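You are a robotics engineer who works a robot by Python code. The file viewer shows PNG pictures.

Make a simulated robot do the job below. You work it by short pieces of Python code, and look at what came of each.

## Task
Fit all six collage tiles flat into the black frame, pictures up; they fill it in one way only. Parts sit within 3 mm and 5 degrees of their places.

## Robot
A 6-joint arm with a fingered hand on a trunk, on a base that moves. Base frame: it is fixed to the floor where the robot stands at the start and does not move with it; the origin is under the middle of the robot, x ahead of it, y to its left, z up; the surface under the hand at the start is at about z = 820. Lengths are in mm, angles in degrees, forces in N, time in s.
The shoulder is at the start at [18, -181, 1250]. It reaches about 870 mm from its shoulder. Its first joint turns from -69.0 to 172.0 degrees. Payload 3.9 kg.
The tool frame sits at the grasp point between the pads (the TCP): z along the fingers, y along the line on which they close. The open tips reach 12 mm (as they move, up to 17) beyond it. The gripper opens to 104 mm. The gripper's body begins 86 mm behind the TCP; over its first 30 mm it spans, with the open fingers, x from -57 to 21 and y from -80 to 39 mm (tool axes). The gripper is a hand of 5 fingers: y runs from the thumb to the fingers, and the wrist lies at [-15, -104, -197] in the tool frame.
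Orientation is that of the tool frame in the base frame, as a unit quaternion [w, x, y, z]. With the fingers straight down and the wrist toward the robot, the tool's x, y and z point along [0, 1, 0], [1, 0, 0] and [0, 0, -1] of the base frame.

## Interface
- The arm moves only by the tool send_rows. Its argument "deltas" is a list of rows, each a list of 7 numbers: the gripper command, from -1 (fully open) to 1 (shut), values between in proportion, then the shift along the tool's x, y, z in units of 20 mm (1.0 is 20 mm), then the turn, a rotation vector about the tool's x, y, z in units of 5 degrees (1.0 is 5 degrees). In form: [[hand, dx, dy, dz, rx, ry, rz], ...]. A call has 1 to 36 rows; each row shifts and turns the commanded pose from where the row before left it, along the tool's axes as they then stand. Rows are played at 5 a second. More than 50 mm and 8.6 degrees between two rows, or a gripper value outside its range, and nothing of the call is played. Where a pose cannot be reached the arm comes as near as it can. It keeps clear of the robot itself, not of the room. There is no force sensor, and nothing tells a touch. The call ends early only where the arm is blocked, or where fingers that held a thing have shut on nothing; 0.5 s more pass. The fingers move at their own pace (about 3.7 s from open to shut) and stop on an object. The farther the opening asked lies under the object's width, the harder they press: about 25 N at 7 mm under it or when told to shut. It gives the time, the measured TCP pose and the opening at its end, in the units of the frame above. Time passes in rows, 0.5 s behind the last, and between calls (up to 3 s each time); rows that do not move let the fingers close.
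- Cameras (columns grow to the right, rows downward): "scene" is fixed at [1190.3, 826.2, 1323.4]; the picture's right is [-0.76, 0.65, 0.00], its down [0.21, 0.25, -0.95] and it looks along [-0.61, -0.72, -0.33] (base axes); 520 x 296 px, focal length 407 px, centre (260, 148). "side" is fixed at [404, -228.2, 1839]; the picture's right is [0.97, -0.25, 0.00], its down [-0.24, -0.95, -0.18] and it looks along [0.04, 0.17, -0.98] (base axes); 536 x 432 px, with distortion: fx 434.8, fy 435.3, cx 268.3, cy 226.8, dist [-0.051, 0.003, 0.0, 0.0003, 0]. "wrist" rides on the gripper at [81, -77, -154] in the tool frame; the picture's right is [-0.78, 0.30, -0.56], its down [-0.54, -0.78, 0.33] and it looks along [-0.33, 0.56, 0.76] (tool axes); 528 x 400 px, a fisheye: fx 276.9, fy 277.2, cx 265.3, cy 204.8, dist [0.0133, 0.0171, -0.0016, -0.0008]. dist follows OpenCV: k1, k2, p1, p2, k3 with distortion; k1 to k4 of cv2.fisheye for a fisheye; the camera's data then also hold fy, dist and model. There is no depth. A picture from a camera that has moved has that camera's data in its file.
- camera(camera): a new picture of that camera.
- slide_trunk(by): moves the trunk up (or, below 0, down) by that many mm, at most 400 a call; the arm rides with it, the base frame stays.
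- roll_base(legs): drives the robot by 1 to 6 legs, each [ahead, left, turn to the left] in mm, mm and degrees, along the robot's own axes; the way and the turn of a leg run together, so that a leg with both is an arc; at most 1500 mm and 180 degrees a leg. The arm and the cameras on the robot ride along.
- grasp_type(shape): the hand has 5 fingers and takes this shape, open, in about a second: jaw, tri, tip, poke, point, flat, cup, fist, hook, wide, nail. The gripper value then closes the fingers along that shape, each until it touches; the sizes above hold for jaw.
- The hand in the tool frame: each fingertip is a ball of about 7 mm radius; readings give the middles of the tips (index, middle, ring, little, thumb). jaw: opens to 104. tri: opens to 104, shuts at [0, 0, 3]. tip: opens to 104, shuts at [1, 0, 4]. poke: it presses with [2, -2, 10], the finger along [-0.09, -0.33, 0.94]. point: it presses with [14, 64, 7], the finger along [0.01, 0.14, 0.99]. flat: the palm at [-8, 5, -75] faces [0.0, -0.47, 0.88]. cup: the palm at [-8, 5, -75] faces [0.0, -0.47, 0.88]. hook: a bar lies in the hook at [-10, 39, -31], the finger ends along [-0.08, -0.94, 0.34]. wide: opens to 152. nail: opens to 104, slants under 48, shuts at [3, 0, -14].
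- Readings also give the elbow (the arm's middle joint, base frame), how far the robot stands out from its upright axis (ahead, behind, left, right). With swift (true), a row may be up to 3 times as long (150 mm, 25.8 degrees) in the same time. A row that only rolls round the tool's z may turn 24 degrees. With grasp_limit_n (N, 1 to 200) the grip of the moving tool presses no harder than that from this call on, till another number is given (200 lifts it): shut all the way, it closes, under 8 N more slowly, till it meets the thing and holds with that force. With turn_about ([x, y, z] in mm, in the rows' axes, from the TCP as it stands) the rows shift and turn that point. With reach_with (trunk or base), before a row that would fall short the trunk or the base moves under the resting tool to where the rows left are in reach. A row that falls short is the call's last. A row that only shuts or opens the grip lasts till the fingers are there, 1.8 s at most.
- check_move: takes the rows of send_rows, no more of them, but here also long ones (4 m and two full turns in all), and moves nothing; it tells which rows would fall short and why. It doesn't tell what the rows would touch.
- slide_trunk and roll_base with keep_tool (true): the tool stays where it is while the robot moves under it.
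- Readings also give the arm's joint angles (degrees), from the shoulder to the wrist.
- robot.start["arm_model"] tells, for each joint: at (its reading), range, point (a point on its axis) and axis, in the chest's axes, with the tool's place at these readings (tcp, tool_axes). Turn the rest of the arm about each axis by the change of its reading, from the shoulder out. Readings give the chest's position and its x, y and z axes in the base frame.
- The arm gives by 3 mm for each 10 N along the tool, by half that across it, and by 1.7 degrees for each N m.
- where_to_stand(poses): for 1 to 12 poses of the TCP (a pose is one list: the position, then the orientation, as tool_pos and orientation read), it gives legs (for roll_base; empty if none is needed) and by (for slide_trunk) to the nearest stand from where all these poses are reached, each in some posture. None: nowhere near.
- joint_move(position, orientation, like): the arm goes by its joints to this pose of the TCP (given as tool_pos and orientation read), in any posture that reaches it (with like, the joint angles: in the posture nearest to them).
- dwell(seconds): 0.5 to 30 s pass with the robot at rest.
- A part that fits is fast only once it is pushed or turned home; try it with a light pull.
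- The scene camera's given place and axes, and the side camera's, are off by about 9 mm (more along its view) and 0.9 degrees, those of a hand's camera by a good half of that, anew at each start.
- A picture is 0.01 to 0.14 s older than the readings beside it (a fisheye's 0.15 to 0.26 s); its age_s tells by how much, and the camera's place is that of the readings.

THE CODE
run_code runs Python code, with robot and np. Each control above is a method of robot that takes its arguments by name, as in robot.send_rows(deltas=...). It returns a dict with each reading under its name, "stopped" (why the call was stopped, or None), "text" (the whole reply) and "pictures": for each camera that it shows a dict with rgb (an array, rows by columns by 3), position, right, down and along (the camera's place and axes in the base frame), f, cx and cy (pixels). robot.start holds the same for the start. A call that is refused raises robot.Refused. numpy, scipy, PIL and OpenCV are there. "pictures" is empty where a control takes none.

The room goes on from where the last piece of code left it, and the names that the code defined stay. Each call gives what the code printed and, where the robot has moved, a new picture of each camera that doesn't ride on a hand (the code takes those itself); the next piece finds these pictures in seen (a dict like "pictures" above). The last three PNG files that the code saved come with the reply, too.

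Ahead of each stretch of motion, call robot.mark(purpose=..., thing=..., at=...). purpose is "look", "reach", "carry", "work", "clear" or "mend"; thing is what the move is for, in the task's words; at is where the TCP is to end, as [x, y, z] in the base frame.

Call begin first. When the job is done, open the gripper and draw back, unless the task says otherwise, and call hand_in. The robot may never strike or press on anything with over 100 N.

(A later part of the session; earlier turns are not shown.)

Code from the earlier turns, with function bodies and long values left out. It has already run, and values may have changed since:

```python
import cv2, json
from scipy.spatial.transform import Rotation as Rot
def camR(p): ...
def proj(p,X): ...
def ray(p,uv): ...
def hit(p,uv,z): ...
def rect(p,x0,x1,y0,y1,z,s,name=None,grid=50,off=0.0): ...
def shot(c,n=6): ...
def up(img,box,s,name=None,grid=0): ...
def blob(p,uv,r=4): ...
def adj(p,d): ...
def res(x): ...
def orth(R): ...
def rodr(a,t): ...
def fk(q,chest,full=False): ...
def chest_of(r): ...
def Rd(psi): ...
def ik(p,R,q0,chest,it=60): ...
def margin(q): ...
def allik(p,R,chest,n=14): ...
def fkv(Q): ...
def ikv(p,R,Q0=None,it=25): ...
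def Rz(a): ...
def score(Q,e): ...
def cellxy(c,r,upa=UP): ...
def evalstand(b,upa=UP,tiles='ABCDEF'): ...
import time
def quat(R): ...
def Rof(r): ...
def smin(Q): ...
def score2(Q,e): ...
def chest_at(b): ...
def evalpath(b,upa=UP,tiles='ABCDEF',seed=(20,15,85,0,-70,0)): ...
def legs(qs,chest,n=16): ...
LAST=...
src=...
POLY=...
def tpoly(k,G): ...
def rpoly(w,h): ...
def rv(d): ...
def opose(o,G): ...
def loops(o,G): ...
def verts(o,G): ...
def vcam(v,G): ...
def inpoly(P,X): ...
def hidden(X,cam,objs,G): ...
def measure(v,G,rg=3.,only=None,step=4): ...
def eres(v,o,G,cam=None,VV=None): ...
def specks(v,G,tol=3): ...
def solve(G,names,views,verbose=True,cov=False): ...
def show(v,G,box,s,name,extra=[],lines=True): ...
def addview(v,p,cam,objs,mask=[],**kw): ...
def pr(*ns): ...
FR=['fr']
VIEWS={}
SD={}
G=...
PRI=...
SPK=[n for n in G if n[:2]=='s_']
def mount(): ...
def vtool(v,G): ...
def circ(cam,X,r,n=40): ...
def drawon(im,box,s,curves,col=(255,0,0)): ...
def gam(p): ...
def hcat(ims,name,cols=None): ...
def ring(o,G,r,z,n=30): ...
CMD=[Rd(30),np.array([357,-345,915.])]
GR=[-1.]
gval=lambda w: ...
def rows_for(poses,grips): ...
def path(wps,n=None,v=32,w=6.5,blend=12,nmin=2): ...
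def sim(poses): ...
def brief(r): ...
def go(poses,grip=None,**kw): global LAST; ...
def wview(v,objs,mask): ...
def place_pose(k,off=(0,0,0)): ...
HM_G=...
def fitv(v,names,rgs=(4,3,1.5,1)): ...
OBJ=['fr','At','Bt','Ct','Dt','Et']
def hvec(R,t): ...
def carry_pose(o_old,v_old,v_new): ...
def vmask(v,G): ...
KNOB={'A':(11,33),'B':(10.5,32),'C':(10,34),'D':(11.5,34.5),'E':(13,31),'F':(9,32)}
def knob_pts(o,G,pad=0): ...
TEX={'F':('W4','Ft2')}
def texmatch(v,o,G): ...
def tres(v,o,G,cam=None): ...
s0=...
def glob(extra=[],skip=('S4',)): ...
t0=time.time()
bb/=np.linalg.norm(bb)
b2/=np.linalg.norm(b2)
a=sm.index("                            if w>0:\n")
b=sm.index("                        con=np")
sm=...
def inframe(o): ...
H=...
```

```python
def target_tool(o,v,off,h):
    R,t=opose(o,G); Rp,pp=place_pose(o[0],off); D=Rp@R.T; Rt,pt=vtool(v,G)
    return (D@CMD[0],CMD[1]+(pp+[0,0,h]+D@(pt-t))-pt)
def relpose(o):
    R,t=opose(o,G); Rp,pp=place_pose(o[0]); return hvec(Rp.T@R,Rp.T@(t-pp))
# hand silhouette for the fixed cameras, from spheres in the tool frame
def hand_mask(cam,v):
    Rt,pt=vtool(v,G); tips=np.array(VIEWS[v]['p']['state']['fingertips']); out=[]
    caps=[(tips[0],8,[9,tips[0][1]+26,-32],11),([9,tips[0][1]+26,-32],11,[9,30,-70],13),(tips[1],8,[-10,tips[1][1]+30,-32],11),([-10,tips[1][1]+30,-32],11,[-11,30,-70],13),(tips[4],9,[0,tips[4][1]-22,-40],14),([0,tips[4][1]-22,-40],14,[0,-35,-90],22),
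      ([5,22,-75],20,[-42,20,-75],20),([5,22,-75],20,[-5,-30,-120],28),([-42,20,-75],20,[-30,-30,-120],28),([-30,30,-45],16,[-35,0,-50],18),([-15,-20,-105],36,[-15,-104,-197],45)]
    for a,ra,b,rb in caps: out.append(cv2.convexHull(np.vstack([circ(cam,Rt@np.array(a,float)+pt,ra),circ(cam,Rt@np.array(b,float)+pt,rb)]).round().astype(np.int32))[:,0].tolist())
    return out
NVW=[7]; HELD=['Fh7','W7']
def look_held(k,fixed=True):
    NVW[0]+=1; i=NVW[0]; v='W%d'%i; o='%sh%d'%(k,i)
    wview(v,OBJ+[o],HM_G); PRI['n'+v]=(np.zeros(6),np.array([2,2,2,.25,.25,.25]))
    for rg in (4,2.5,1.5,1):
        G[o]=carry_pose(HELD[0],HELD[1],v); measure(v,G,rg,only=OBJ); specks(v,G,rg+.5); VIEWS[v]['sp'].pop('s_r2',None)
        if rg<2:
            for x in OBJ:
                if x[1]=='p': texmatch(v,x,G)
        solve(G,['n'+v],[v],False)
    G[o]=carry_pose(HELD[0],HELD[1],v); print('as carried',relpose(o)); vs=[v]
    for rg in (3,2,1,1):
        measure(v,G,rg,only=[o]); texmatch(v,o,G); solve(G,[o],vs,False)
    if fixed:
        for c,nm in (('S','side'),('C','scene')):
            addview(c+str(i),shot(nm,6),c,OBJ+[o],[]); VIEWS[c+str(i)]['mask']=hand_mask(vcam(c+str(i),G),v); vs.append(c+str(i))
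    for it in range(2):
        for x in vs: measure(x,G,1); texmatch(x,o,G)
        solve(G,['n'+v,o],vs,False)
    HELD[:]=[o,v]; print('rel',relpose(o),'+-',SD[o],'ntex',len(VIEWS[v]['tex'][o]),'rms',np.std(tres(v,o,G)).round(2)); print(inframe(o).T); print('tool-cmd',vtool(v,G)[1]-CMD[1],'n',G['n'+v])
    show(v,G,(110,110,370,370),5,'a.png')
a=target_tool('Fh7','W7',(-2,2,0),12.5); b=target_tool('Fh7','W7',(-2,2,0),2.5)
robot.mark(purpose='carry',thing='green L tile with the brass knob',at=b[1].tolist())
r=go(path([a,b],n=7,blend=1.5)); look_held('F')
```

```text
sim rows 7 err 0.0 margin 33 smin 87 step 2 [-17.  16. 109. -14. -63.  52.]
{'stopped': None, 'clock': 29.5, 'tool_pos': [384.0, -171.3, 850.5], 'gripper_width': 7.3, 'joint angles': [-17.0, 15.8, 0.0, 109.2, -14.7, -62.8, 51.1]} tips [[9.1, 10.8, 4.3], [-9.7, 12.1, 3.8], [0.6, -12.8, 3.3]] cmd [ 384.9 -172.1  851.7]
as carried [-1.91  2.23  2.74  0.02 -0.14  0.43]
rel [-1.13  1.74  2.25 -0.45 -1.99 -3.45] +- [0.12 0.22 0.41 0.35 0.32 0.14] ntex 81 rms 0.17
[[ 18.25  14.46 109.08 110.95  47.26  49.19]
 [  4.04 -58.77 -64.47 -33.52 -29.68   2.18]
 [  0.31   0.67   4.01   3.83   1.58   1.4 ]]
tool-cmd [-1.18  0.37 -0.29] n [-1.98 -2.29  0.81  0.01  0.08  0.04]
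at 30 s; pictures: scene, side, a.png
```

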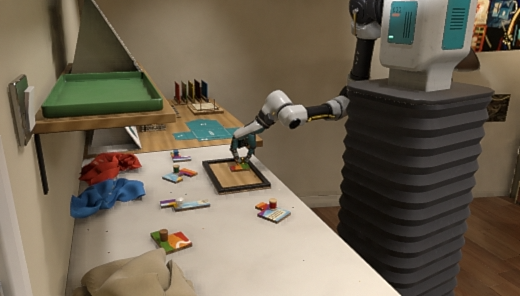

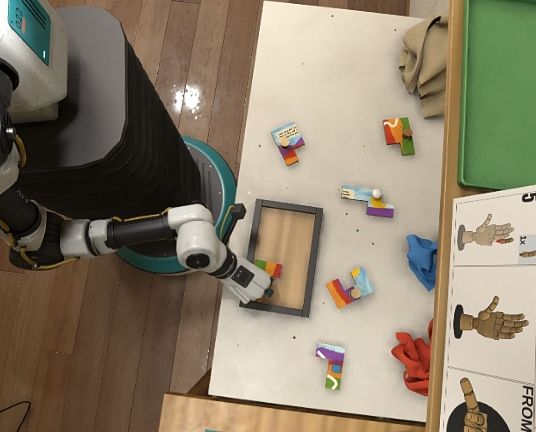

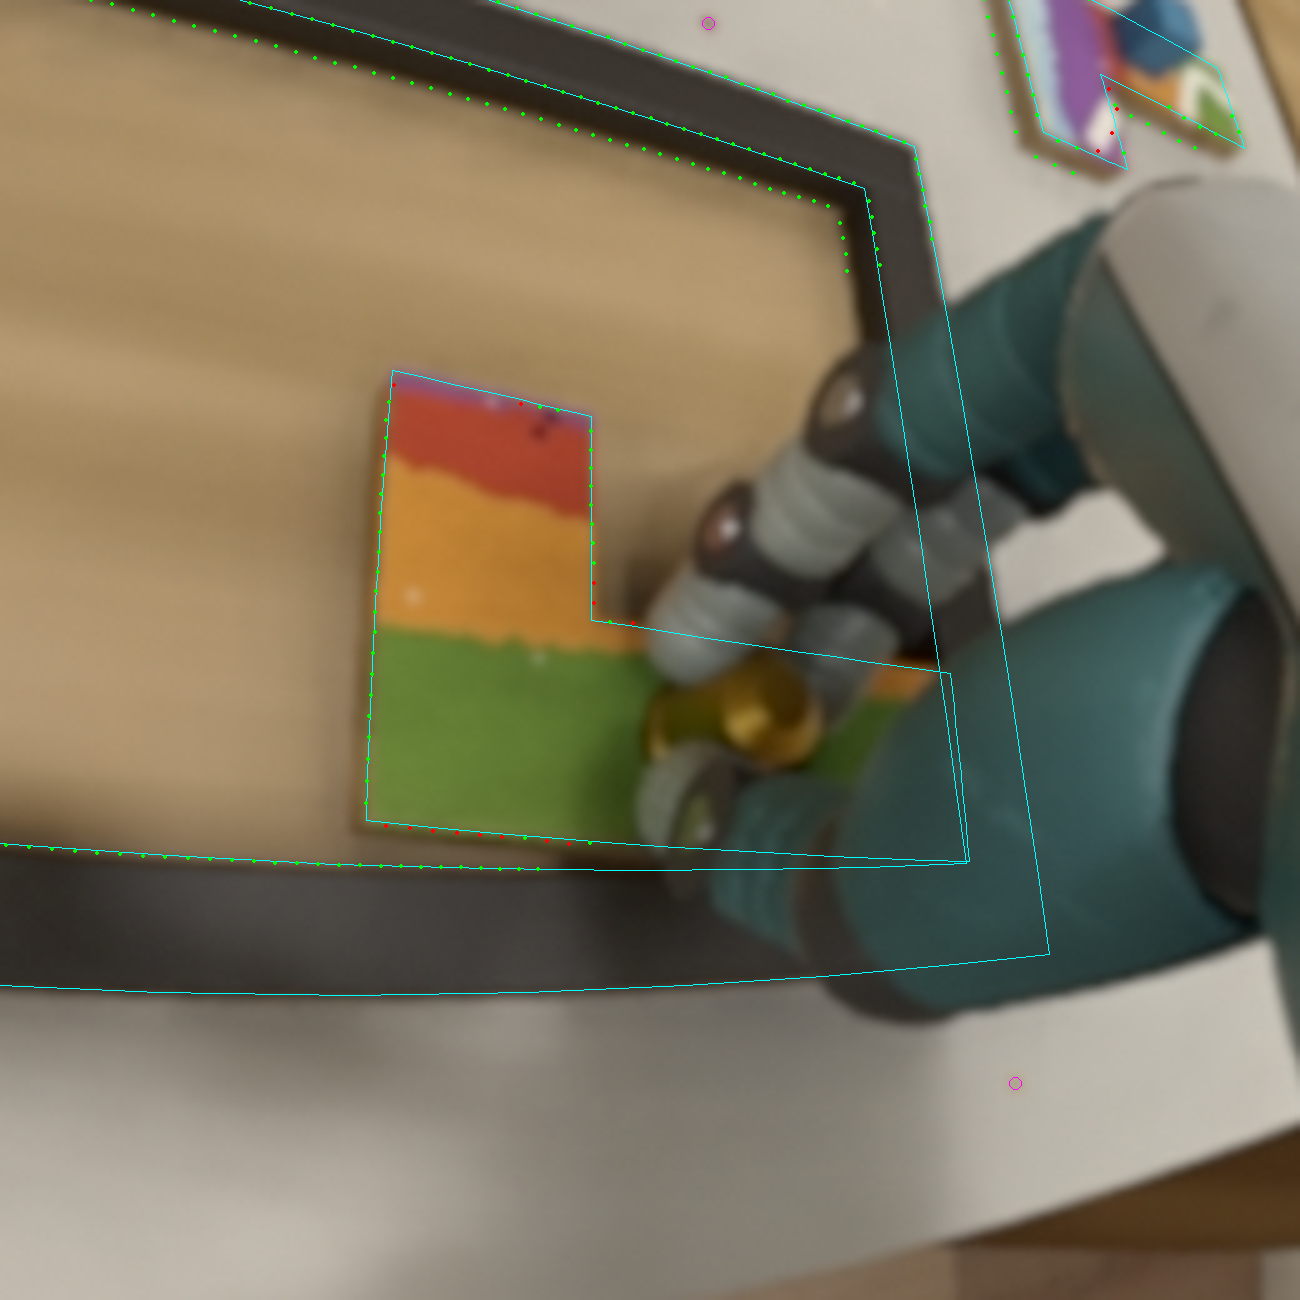

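```python
b=target_tool(*HELD,(.6,-.7,0),0.0)
robot.mark(purpose='carry',thing='green L tile with the brass knob',at=b[1].tolist())
r=go(path([b],n=4)); look_held('F')
```

```text
sim rows 4 err 0.0 margin 34 smin 90 step 2 [-19.  20. 110.  -9. -59.  51.]
{'stopped': None, 'clock': 30.5, 'tool_pos': [381.5, -172.8, 849.1], 'gripper_width': 7.2, 'joint angles': [-19.1, 19.3, 0.0, 110.1, -9.4, -60.1, 50.6]} tips [[9.1, 10.8, 4.3], [-9.7, 12.1, 3.8], [0.6, -12.8, 3.3]] cmd [ 381.5 -173.4  849.5]
as carried [ 0.47  0.36 -0.22 -0.37 -0.25 -1.13]
rel [-0.03 -0.24  1.01 -1.09 -0.08 -0.92] +- [0.14 0.24 0.46 0.33 0.32 0.13] ntex 88 rms 0.19
[[ 17.15  16.14 110.98 111.47  47.64  48.15]
 [  0.05 -62.86 -64.38 -33.38 -32.36  -0.45]
 [  0.02   1.22   1.38   0.79   0.68   0.08]]
tool-cmd [ 0.01  0.16 -0.45] n [ 2.04 -1.36 -0.88 -0.05  0.27 -0.8 ]
at 30 s; pictures: scene, side, a.png
```

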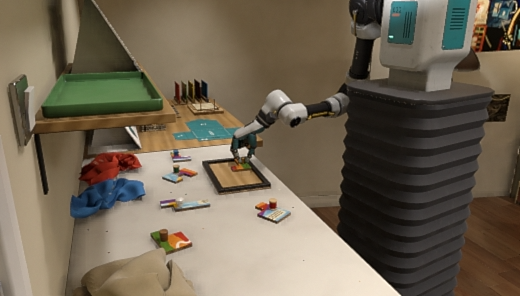

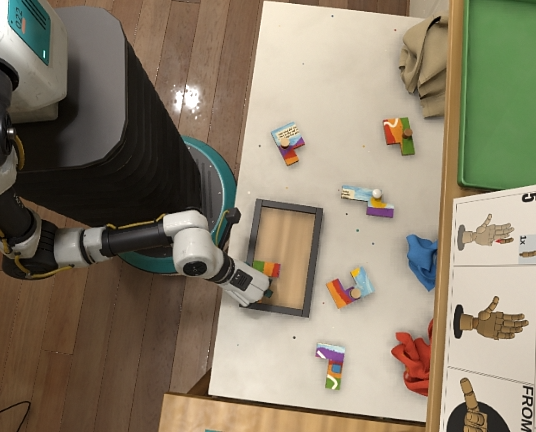

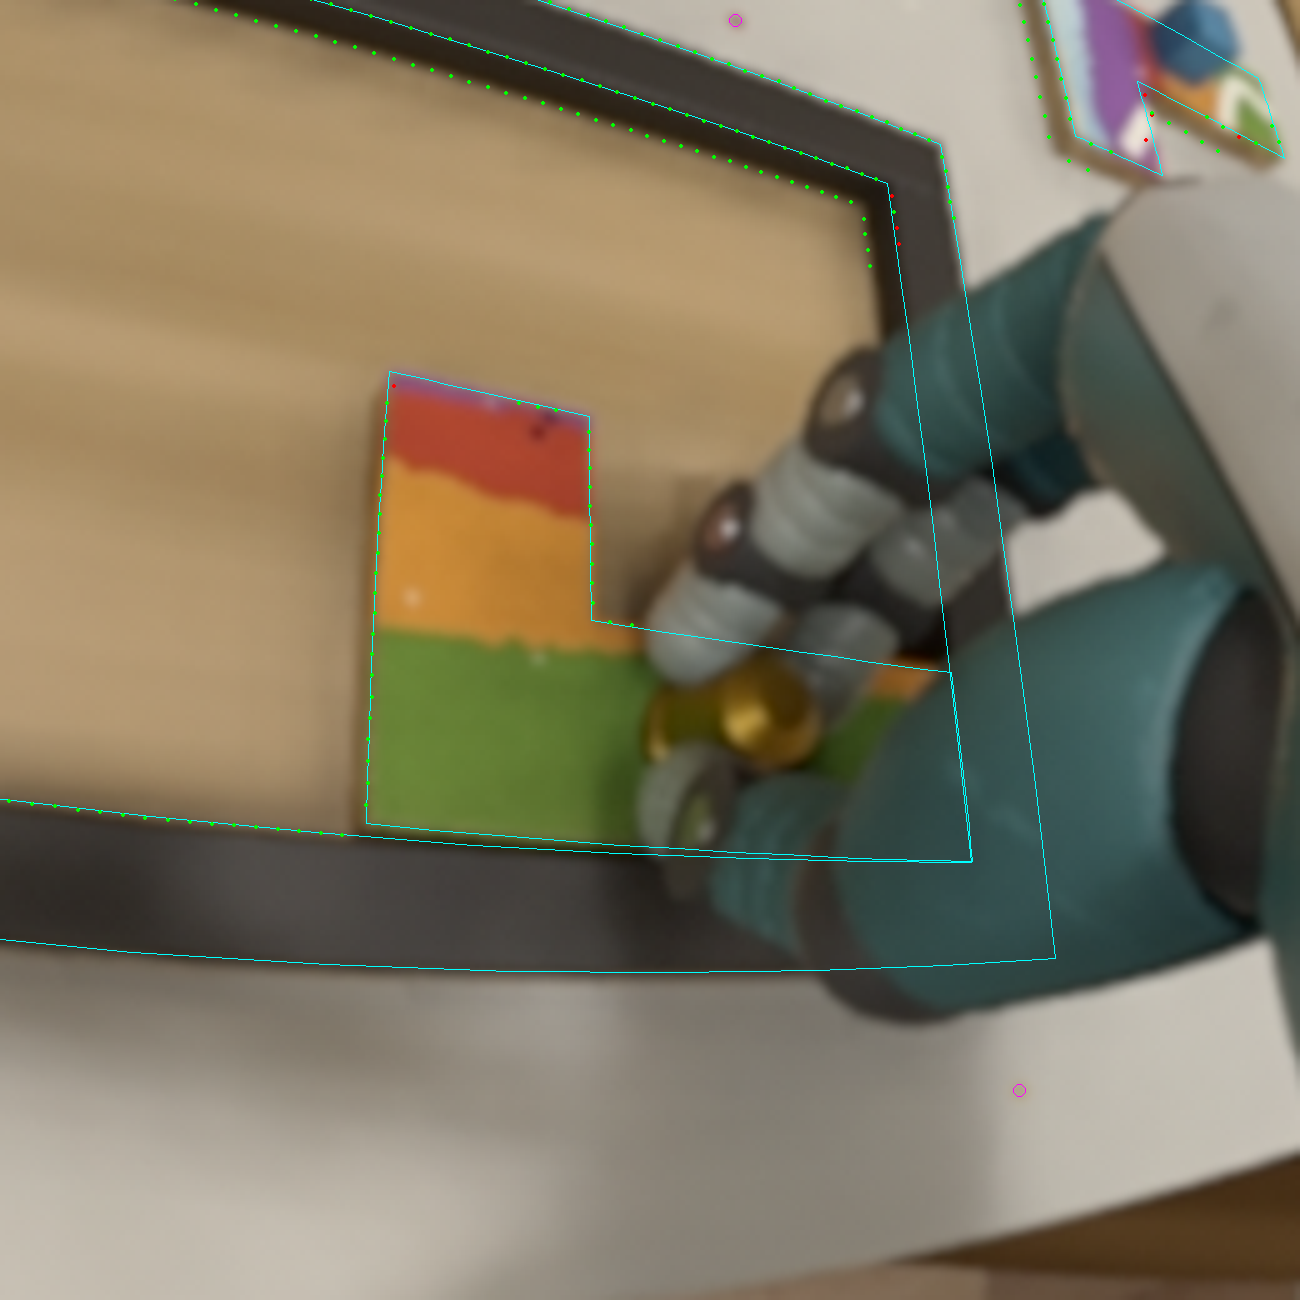

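```python
old=VIEWS[HELD[1]]['p']
look_held('F'); new=VIEWS[HELD[1]]['p']; print(old['position'],new['position'],old['right'],new['right'],old['age_s'],new['age_s'],np.abs(old['rgb']-new['rgb']).max())
for v in ('S1','S3','S7','S8','S9','S10'):
    H=dict(G); solve(H,['fr'],[v],False); print(v,H['fr'])
```

```text
as carried [ 0.01 -0.19  0.93 -1.08 -0.07 -0.91]
rel [-0.01 -0.24  1.02 -1.09 -0.14 -0.93] +- [0.14 0.24 0.46 0.33 0.32 0.13] ntex 87 rms 0.19
[[ 17.18  16.16 111.   111.5   47.67  48.19]
 [  0.05 -62.86 -64.39 -33.39 -32.36  -0.45]
 [ -0.01   1.18   1.44   0.85   0.68   0.07]]
tool-cmd [ 0.01  0.15 -0.47] n [ 2.02 -1.37 -0.9  -0.05  0.26 -0.8 ]
[ 375.6  -60.7 1004.3] [ 375.6  -60.7 1004.3] [-0.39 -0.75  0.53] [-0.39 -0.75  0.53] 0.221 0.221 5.5
S1 [ 450.96 -133.98 -112.76]
S3 [ 450.92 -133.88 -112.69]
S7 [ 451.   -133.83 -112.66]
S8 [ 451.01 -133.83 -112.66]
S9 [ 451.   -133.83 -112.66]
S10 [ 451.   -133.82 -112.66]
at 30 s; pictures: a.png
```

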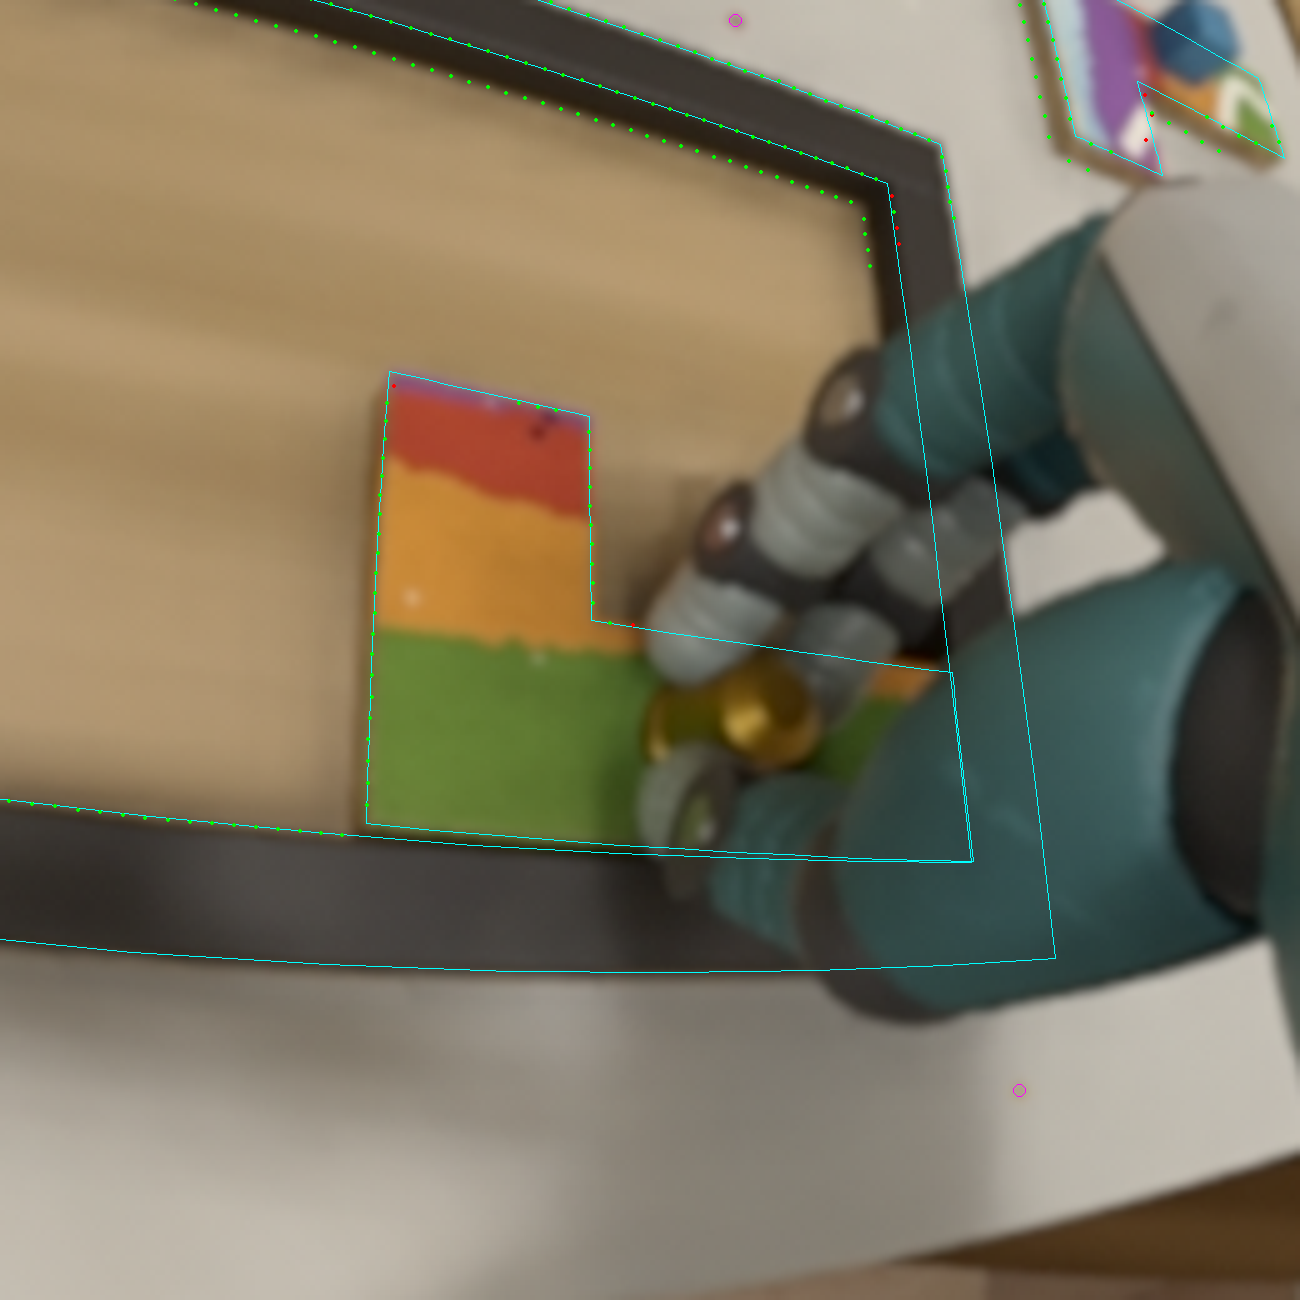

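```python
print(np.degrees(Rot.from_matrix(Rof(LAST)@CMD[0].T).as_rotvec()))
LAST=robot.dwell(seconds=0.5); brief(LAST); print(np.degrees(Rot.from_matrix(Rof(LAST)@CMD[0].T).as_rotvec()))
look_held('F'); print(np.degrees(Rot.from_matrix(vtool(HELD[1],G)[0]@CMD[0].T).as_rotvec()))
```

```text
[ 0.19 -0.    0.05]
{'stopped': None, 'clock': 31.0, 'tool_pos': [381.5, -172.9, 849.2], 'gripper_width': 7.2, 'joint angles': [-19.1, 19.3, 0.0, 110.2, -9.4, -60.1, 50.6]} tips [[9.1, 10.8, 4.3], [-9.7, 12.1, 3.8], [0.6, -12.8, 3.3]] cmd [ 381.5 -173.4  849.5]
[ 0.15  0.1  -0.2 ]
as carried [ 0.05 -1.07  0.99 -0.95  0.27 -0.11]
rel [ 0.52 -0.66  0.22 -0.79 -0.28 -0.02] +- [0.13 0.21 0.42 0.34 0.3  0.13] ntex 91 rms 0.2
[[ 16.96  16.93 111.78 111.79  47.95  47.96]
 [ -1.11 -64.03 -64.06 -33.06 -33.04  -1.12]
 [ -0.66   0.2    0.66   0.24  -0.07  -0.51]]
tool-cmd [-0.88  0.24 -0.5 ] n [-1.23 -2.19 -0.34  0.28 -0.03  0.05]
[0.28 0.06 0.03]
at 31 s; pictures: scene, side, a.png
```

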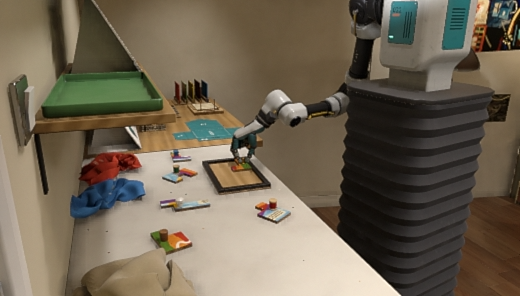

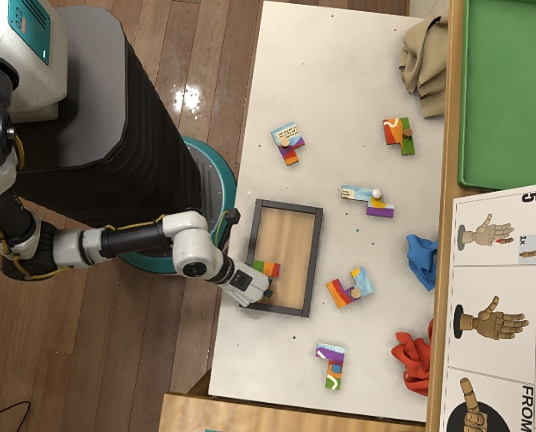

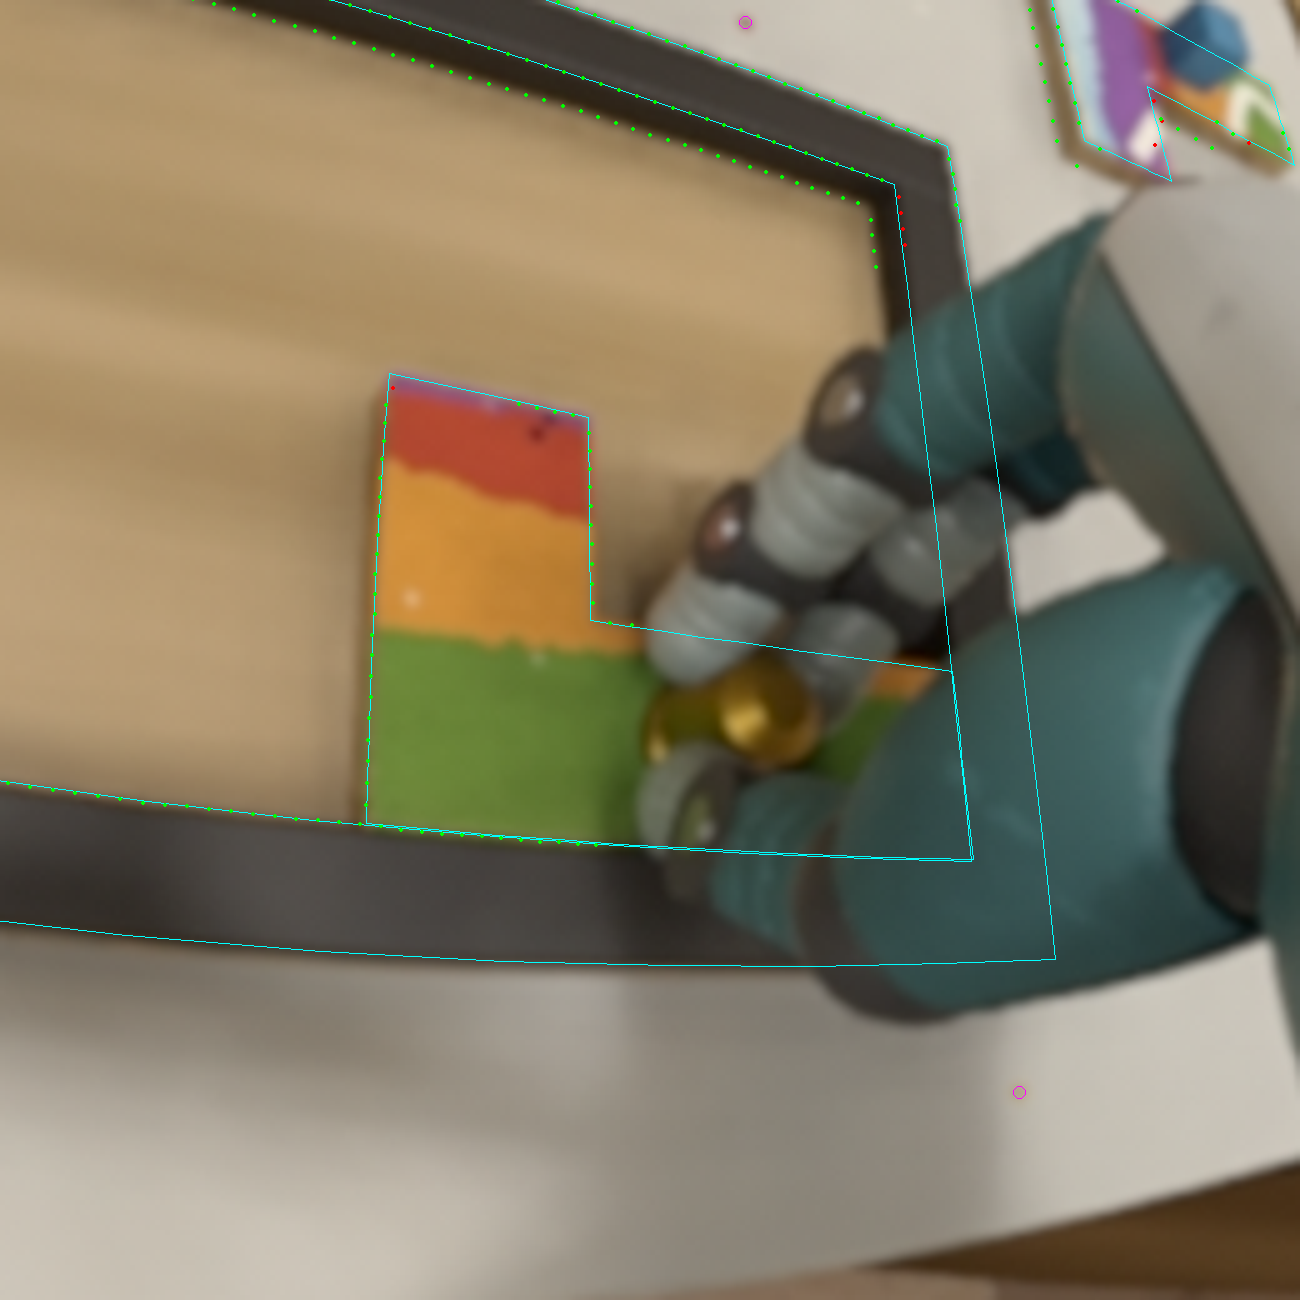

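```python
def hold(ps,n=2): return ps+[ps[-1]]*n
def kxy(k): return G[k+'t'][:2]
tg=np.array([*kxy('D'),871.]); up_=CMD[1]+[0,0,36]
robot.mark(purpose='clear',thing='green L tile with the brass knob',at=CMD[1].tolist())
r=go([(CMD[0],CMD[1])],gval(34))
robot.mark(purpose='reach',thing='U tile with the green spool',at=tg.tolist())
r=go(hold(path([(CMD[0],up_),(Rd(0),tg+[0,0,16]),(Rd(0),tg)],v=28,blend=7)),gval(40))
G['Fp']=np.array([.5,-.65,0.]); OBJ=['fr','At','Bt','Ct','Dt','Et','Fp']
HM_40=[[(245,212),(258,187),(285,161),(335,143),(370,142),(528,250),(528,400),(410,400),(365,305),(295,336),(275,332),(262,323),(237,319),(229,292),(240,280),(275,283),(285,258),(305,240),(320,228),(322,205),(300,220),(282,240),(265,235),(249,227)]]
def look_free(names,mask=None,box=(60,60,400,400)):
    NVW[0]+=1; v='W%d'%NVW[0]; wview(v,OBJ,mask or HM_40); PRI['n'+v]=(np.zeros(6),np.array([2,2,2,.25,.25,.25]))
    for rg in (4,3,1.5):
        measure(v,G,rg); specks(v,G,rg+.5); VIEWS[v]['sp'].pop('s_r2',None); solve(G,['n'+v],[v],False)
    print('before',[G[n] for n in names])
    for rg in (1.5,1):
        measure(v,G,rg)
        for x in OBJ:
            if x[1]=='p': texmatch(v,x,G)
        solve(G,['n'+v]+names,[v],False)
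    PRI['n'+v]=(np.zeros(6),np.array([.8,.8,.8,.15,.15,.15]))
    pr('n'+v,*names); print('tool-cmd',vtool(v,G)[1]-CMD[1],{o:len(O) for o,O in VIEWS[v]['obs'].items()}); show(v,G,box,4,'a.png'); return v
v=look_free(['Dt'],box=(0,60,400,400))
```

```text
sim rows 1 err 0.0 margin 34 smin 90 step 1 [-19.  20. 110.  -9. -59.  51.]
{'stopped': None, 'clock': 32.5, 'tool_pos': [380.0, -172.0, 849.9], 'gripper_width': 34.0, 'joint angles': [-19.1, 19.4, 0.0, 110.3, -9.2, -60.3, 50.6]} tips [[8.6, 23.3, 4.7], [-9.4, 24.0, 4.3], [-0.6, -26.7, 2.1]] cmd [ 381.5 -173.4  849.5]
sim rows 15 err 0.0 margin 30 smin 67 step 11 [ 31.  24.  58.  36. -58. -27.]
{'stopped': None, 'clock': 36.4, 'tool_pos': [591.2, -255.7, 871.2], 'gripper_width': 38.6, 'joint angles': [29.4, 24.0, 0.0, 61.6, 35.5, -58.8, -25.1]} tips [[8.9, 26.7, 4.4], [-9.2, 27.0, 4.5], [-0.8, -27.5, 3.2]] cmd [ 590.8 -256.2  871. ]
before [array([ 590.79, -256.17,  -78.32])]
nW12 [-1.11  0.06 -0.25 -0.01 -0.16  0.08] +- [0.33 0.34 0.17 0.06 0.09 0.03]
Dt [ 590.74 -256.04  -78.21] +- [0.11 0.15 0.15]
tool-cmd [-0.03  1.36 -1.14] {'fr': 54, 'At': 0, 'Bt': 0, 'Ct': 107, 'Dt': 84, 'Et': 23, 'Fp': 0}
at 36 s; pictures: scene, side, a.png
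```

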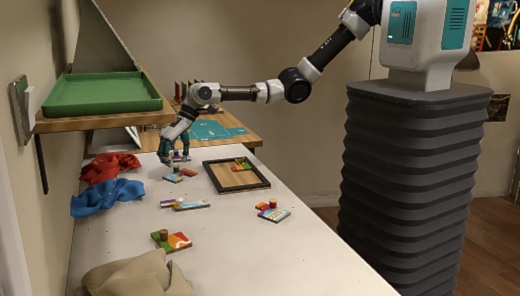

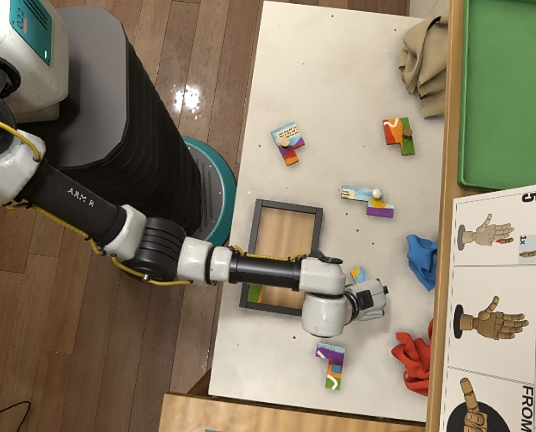

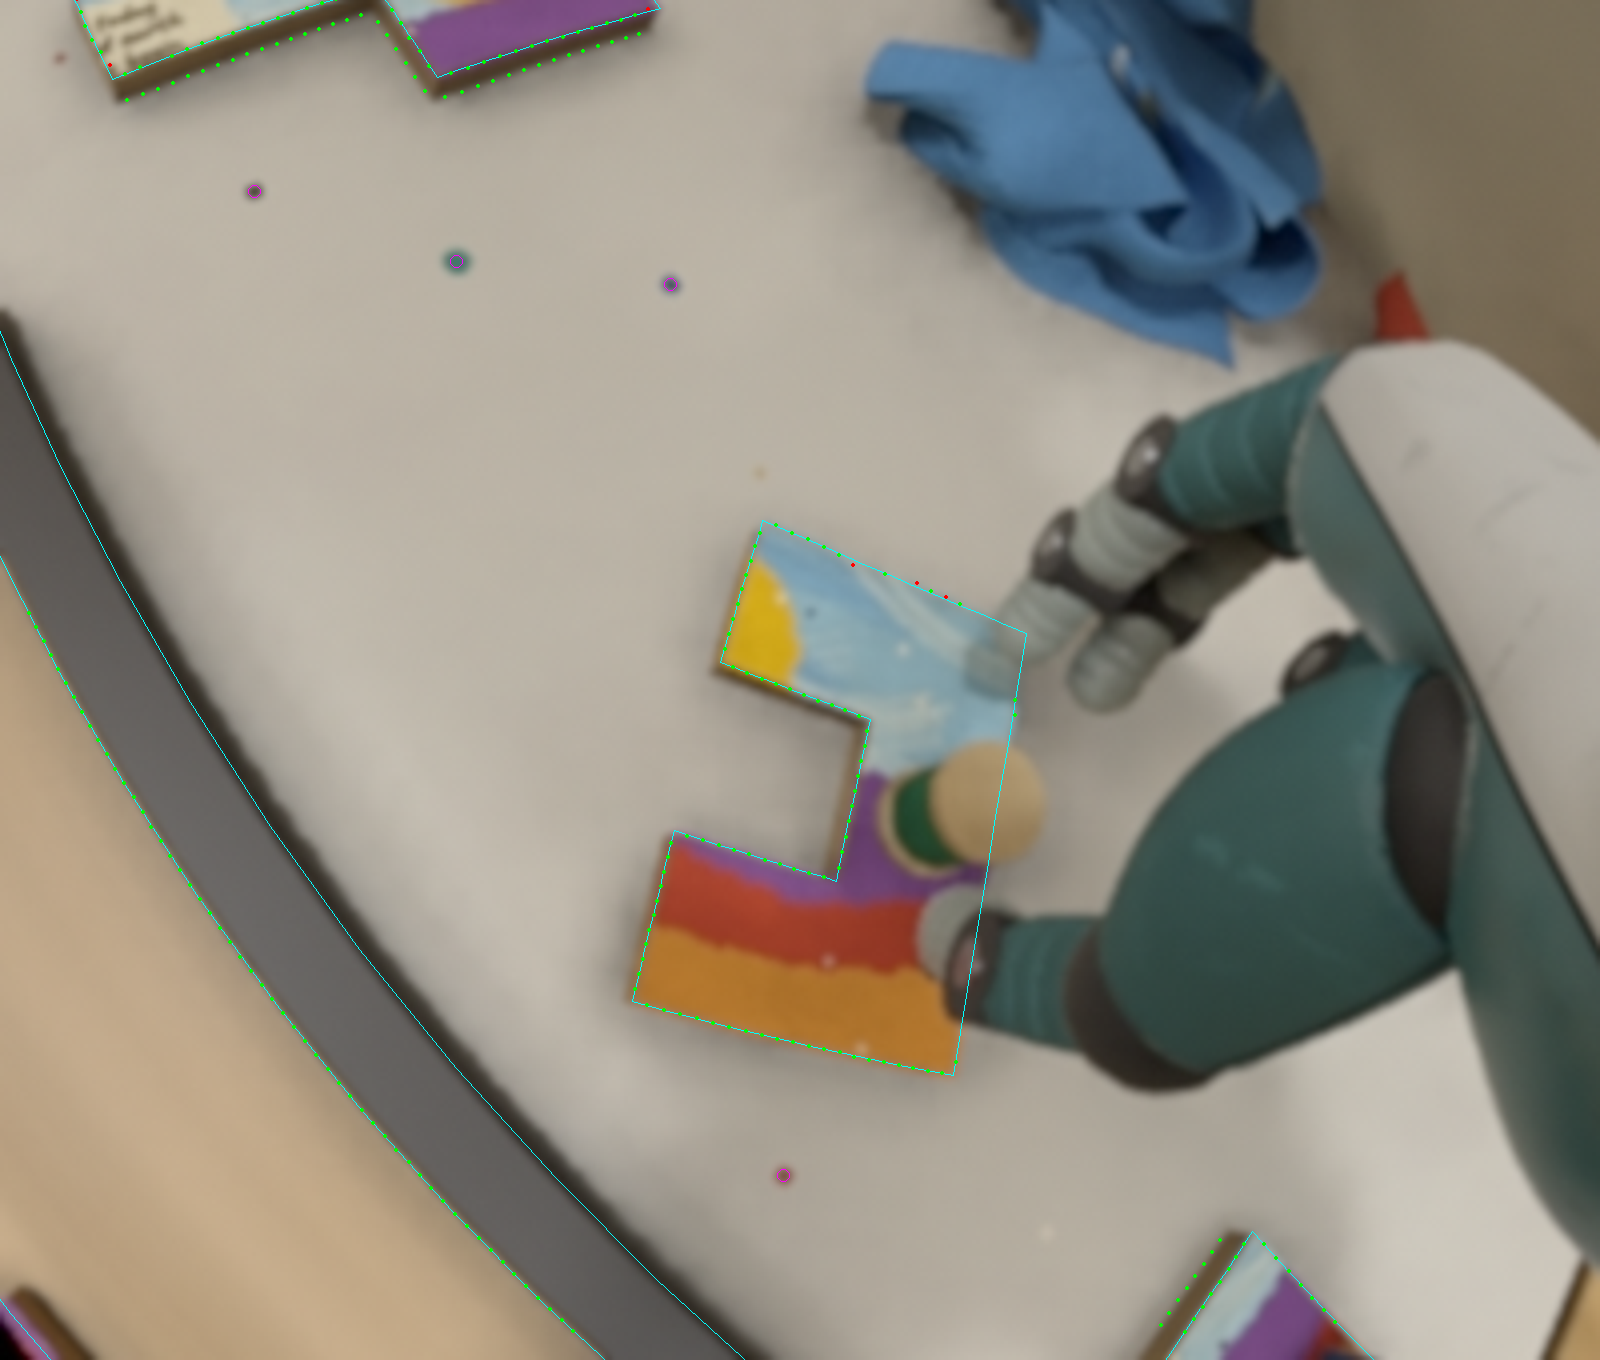

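```python
TEX['D']=('W12','Dt')
for n in ('nW1','nW4','nW5','nW7','nW8','nW9','nW10'): PRI[n]=(np.zeros(6),np.array([3,3,3,.6,.6,.6]))
for n in ('nW11','nW6','nW3'): PRI[n]=(np.zeros(6),np.array([.8,.8,.8,.15,.15,.15]))
SKIP=['S4','W9','S9','C9','W10','S10','C10','W8','S8','C8','S11','C11']
glob(skip=SKIP); MR,MT=mount()
def knob_in_tool(o,v,h=20):
    R,t=opose(o,G); Rt,pt=vtool(v,G); return Rt.T@(t+R@[0,0,h]-pt)
print(knob_in_tool('Ft2','W6'),knob_in_tool('Fh6','W6'),knob_in_tool('Fh7','W7'),knob_in_tool('Fh11','W11'),knob_in_tool('Dt','W12',21))
def grasp(k,v,want,h,w0,thing,force=12,o=None):
    o=o or k+'t'; tg=CMD[1]+CMD[0]@(knob_in_tool(o,v,h)-want)
    robot.mark(purpose='reach',thing=thing,at=tg.tolist())
    ps=path([(CMD[0],tg)],n=5)
    go(hold(ps,3),[GR[0]]*3+[gval(w0)]*2+[1,1,1],grasp_limit_n=force)
    NVW[0]+=1; i=NVW[0]; v='W%d'%i; h_='%sh%d'%(k,i); OBJ.remove(o); G[h_]=hvec(*opose(o,G)); wview(v,OBJ+[h_],HM_G)
    for rg in (3,2,1):
        measure(v,G,rg,only=OBJ); specks(v,G,rg+.5); VIEWS[v]['sp'].pop('s_r2',None); solve(G,['n'+v],[v],False)
    for rg in (4,3,2,1,1):
        measure(v,G,rg,only=[h_]); texmatch(v,h_,G); solve(G,[h_],[v],False)
    HELD[:]=[h_,v]; print(G[o],G[h_],SD[h_],'knob',knob_in_tool(h_,v,h),'corners z',verts(h_,G)[:len(POLY[k]),2]-G['zt']); show(v,G,(110,110,370,370),5,'a.png')
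```

```text
cost 471.2 5226
cW [ 3.96  0.93  6.61  0.31 -0.22  0.28] +- [1.49 1.21 2.11 0.1  0.08 0.12]
zt [821.63] +- [2.59]
cell [31.89] +- [0.03]
ins [0.42] +- [0.03]
th [8.31] +- [0.06]
fd [223.69 128.33  15.86   7.23  15.67] +- [0.23 0.13 0.04 0.09 0.08]
fr [ 452.06 -133.36 -112.82] +- [0.84 0.77 0.14]
{'W0': [-0.3, 1.0, 0.7], 'W1': [2.1, 4.7, -1.4], 'W2': [0.0, -0.4, -1.0], 'W3': [0.6, -0.6, -0.0], 'W4': [0.8, -0.2, 2.3], 'W5': [-0.1, 0.2, 2.4], 'W6': [-0.0, 0.2, -0.2], 'W7': [0.2, 0.2, -0.3], 'W11': [-0.3, -0.7, -0.0], 'W12': [-0.4, 0.3, 0.2]}
[-0.7   5.19  1.69] [-0.14  2.41  0.26] [0.05 2.41 0.18] [-0.02  2.1   0.28] [-1.    0.42 27.43]
at 36 s; pictures: none, as the robot has not moved
```

```python
grasp('D','W12',np.array([0,2.2,3.5]),21,32,'U tile with the green spool')
```

```text
sim rows 8 err 0.0 margin 46 smin 62 step 2 [ 31.  23.  54.  37. -54. -29.]
{'stopped': None, 'clock': 39.8, 'tool_pos': [588.9, -257.4, 847.2], 'gripper_width': 11.9, 'joint angles': [30.1, 23.2, 0.0, 56.5, 36.2, -55.1, -28.1]} tips [[8.3, 13.2, 4.3], [-8.2, 13.0, 4.2], [0.3, -13.2, 3.1]] cmd [ 589.  -257.2  847.1]
[ 591.76 -255.91  -78.34] [ 591.21 -255.99  822.29   -0.06    1.04  -81.19] [0.1  0.06 0.19 0.19 0.14 0.07] knob [0.18 2.41 3.05] corners z [-0.12  0.44  0.38  0.98  1.03  1.6   1.48 -0.24]
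at 40 s; pictures: scene, side, a.png
```

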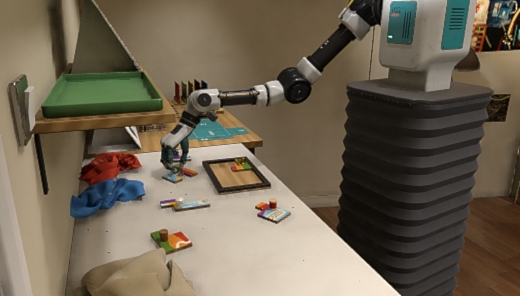

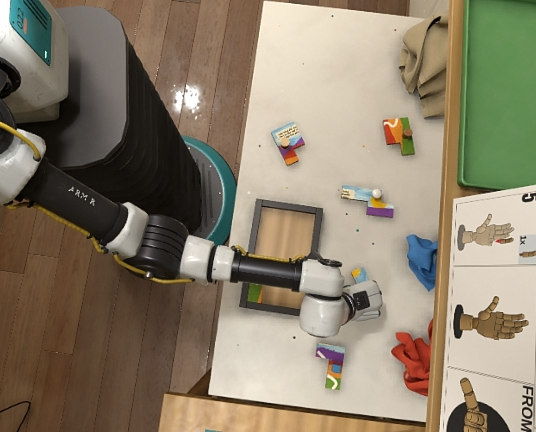

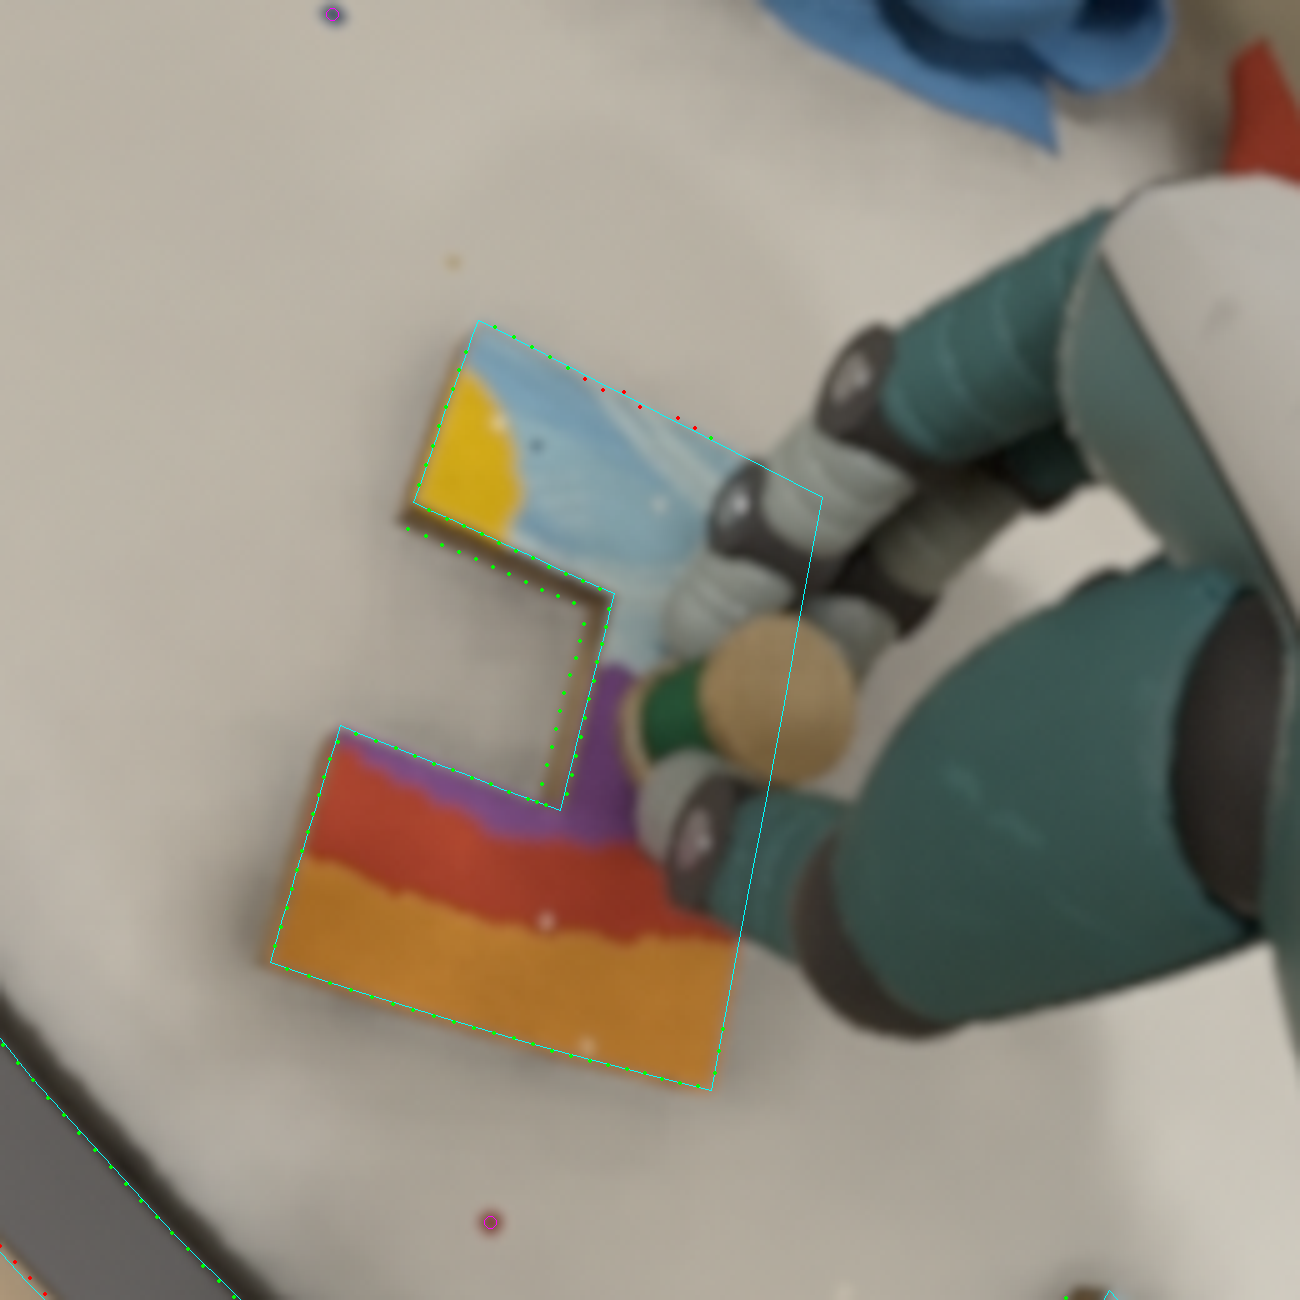

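```python
def pdist(P,x):
    a=P; b=np.roll(P,-1,0); t=np.clip(((x-a)*(b-a)).sum(1)/((b-a)**2).sum(1),0,1); d=np.linalg.norm(a+t[:,None]*(b-a)-x,axis=1).min()
    return -d if inpoly(P,np.array([x]))[0] else d
def clearance(ps):
    o,v=HELD; n=len(POLY[o[0]]); L=(verts(o,G)[:n]-CMD[1])@CMD[0]; best={}
    for R,p in ps:
        X=L@R.T+p
        for x in OBJ[1:]:
            t=opose(x,G)[1]; r_,h_=KNOB[x[0]]; d=max(pdist(X[:,:2],t[:2])-r_,X[:,2].min()-t[2]-h_); best[x]=min(best.get(x,999),round(float(d),1))
    return best
def carry_wps(off,hc,h):
    b=target_tool(*HELD,off,h); a=target_tool(*HELD,off,hc)
    return [(CMD[0],np.array([*CMD[1][:2],a[1][2]])),a,b]
wp=carry_wps((.3,.1,0),26,14); cl=clearance(path(wp,n=100,blend=7)); print(cl)
if min(cl.values())>5:
    robot.mark(purpose='carry',thing='U tile with the green spool',at=wp[-1][1].tolist())
    go(hold(path(wp,v=22,blend=7))); look_held('D')
    H=dict(G); solve(H,['Fp','n'+HELD[1]],[HELD[1],'S'+HELD[1][1:],'C'+HELD[1][1:]]); print(H['Fp'],SD['Fp'])
```

```text
{'At': 306.9, 'Bt': 330.0, 'Ct': 162.7, 'Et': 118.3, 'Fp': 8.7}
sim rows 15 err 0.0 margin 40 smin 64 step 8 [-10.  31. 103.  10. -58.  34.]
{'stopped': None, 'clock': 43.7, 'tool_pos': [424.8, -228.6, 867.5], 'gripper_width': 11.9, 'joint angles': [-10.2, 30.9, 0.0, 103.4, 10.5, -58.4, 33.7]} tips [[8.3, 13.2, 4.3], [-8.2, 13.0, 4.2], [0.3, -13.2, 3.1]] cmd [ 427.3 -227.9  867.6]
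as carried [ 1.62 -0.95 14.06  0.13  0.1  -0.  ]
rel [ 1.84 -1.11 14.33 -0.06 -0.87 -0.02] +- [0.08 0.1  0.22 0.2  0.18 0.08] ntex 166 rms 0.2
[[ 50.13  50.12  82.01  82.    50.11  50.1  113.03 113.05]
 [ 62.26  31.22  31.21  -1.53  -1.52 -32.57 -32.58  62.24]
 [ 13.56  13.59  14.08  14.11  13.63  13.66  14.61  14.52]]
tool-cmd [-1.35  0.16 -0.73] n [-1.11  0.29  0.61 -0.17 -0.09  0.06]
cost 205.7 1140
[ 0.62 -0.3   0.12] [0.06 0.05 0.08]
at 44 s; pictures: scene, side, a.png
```

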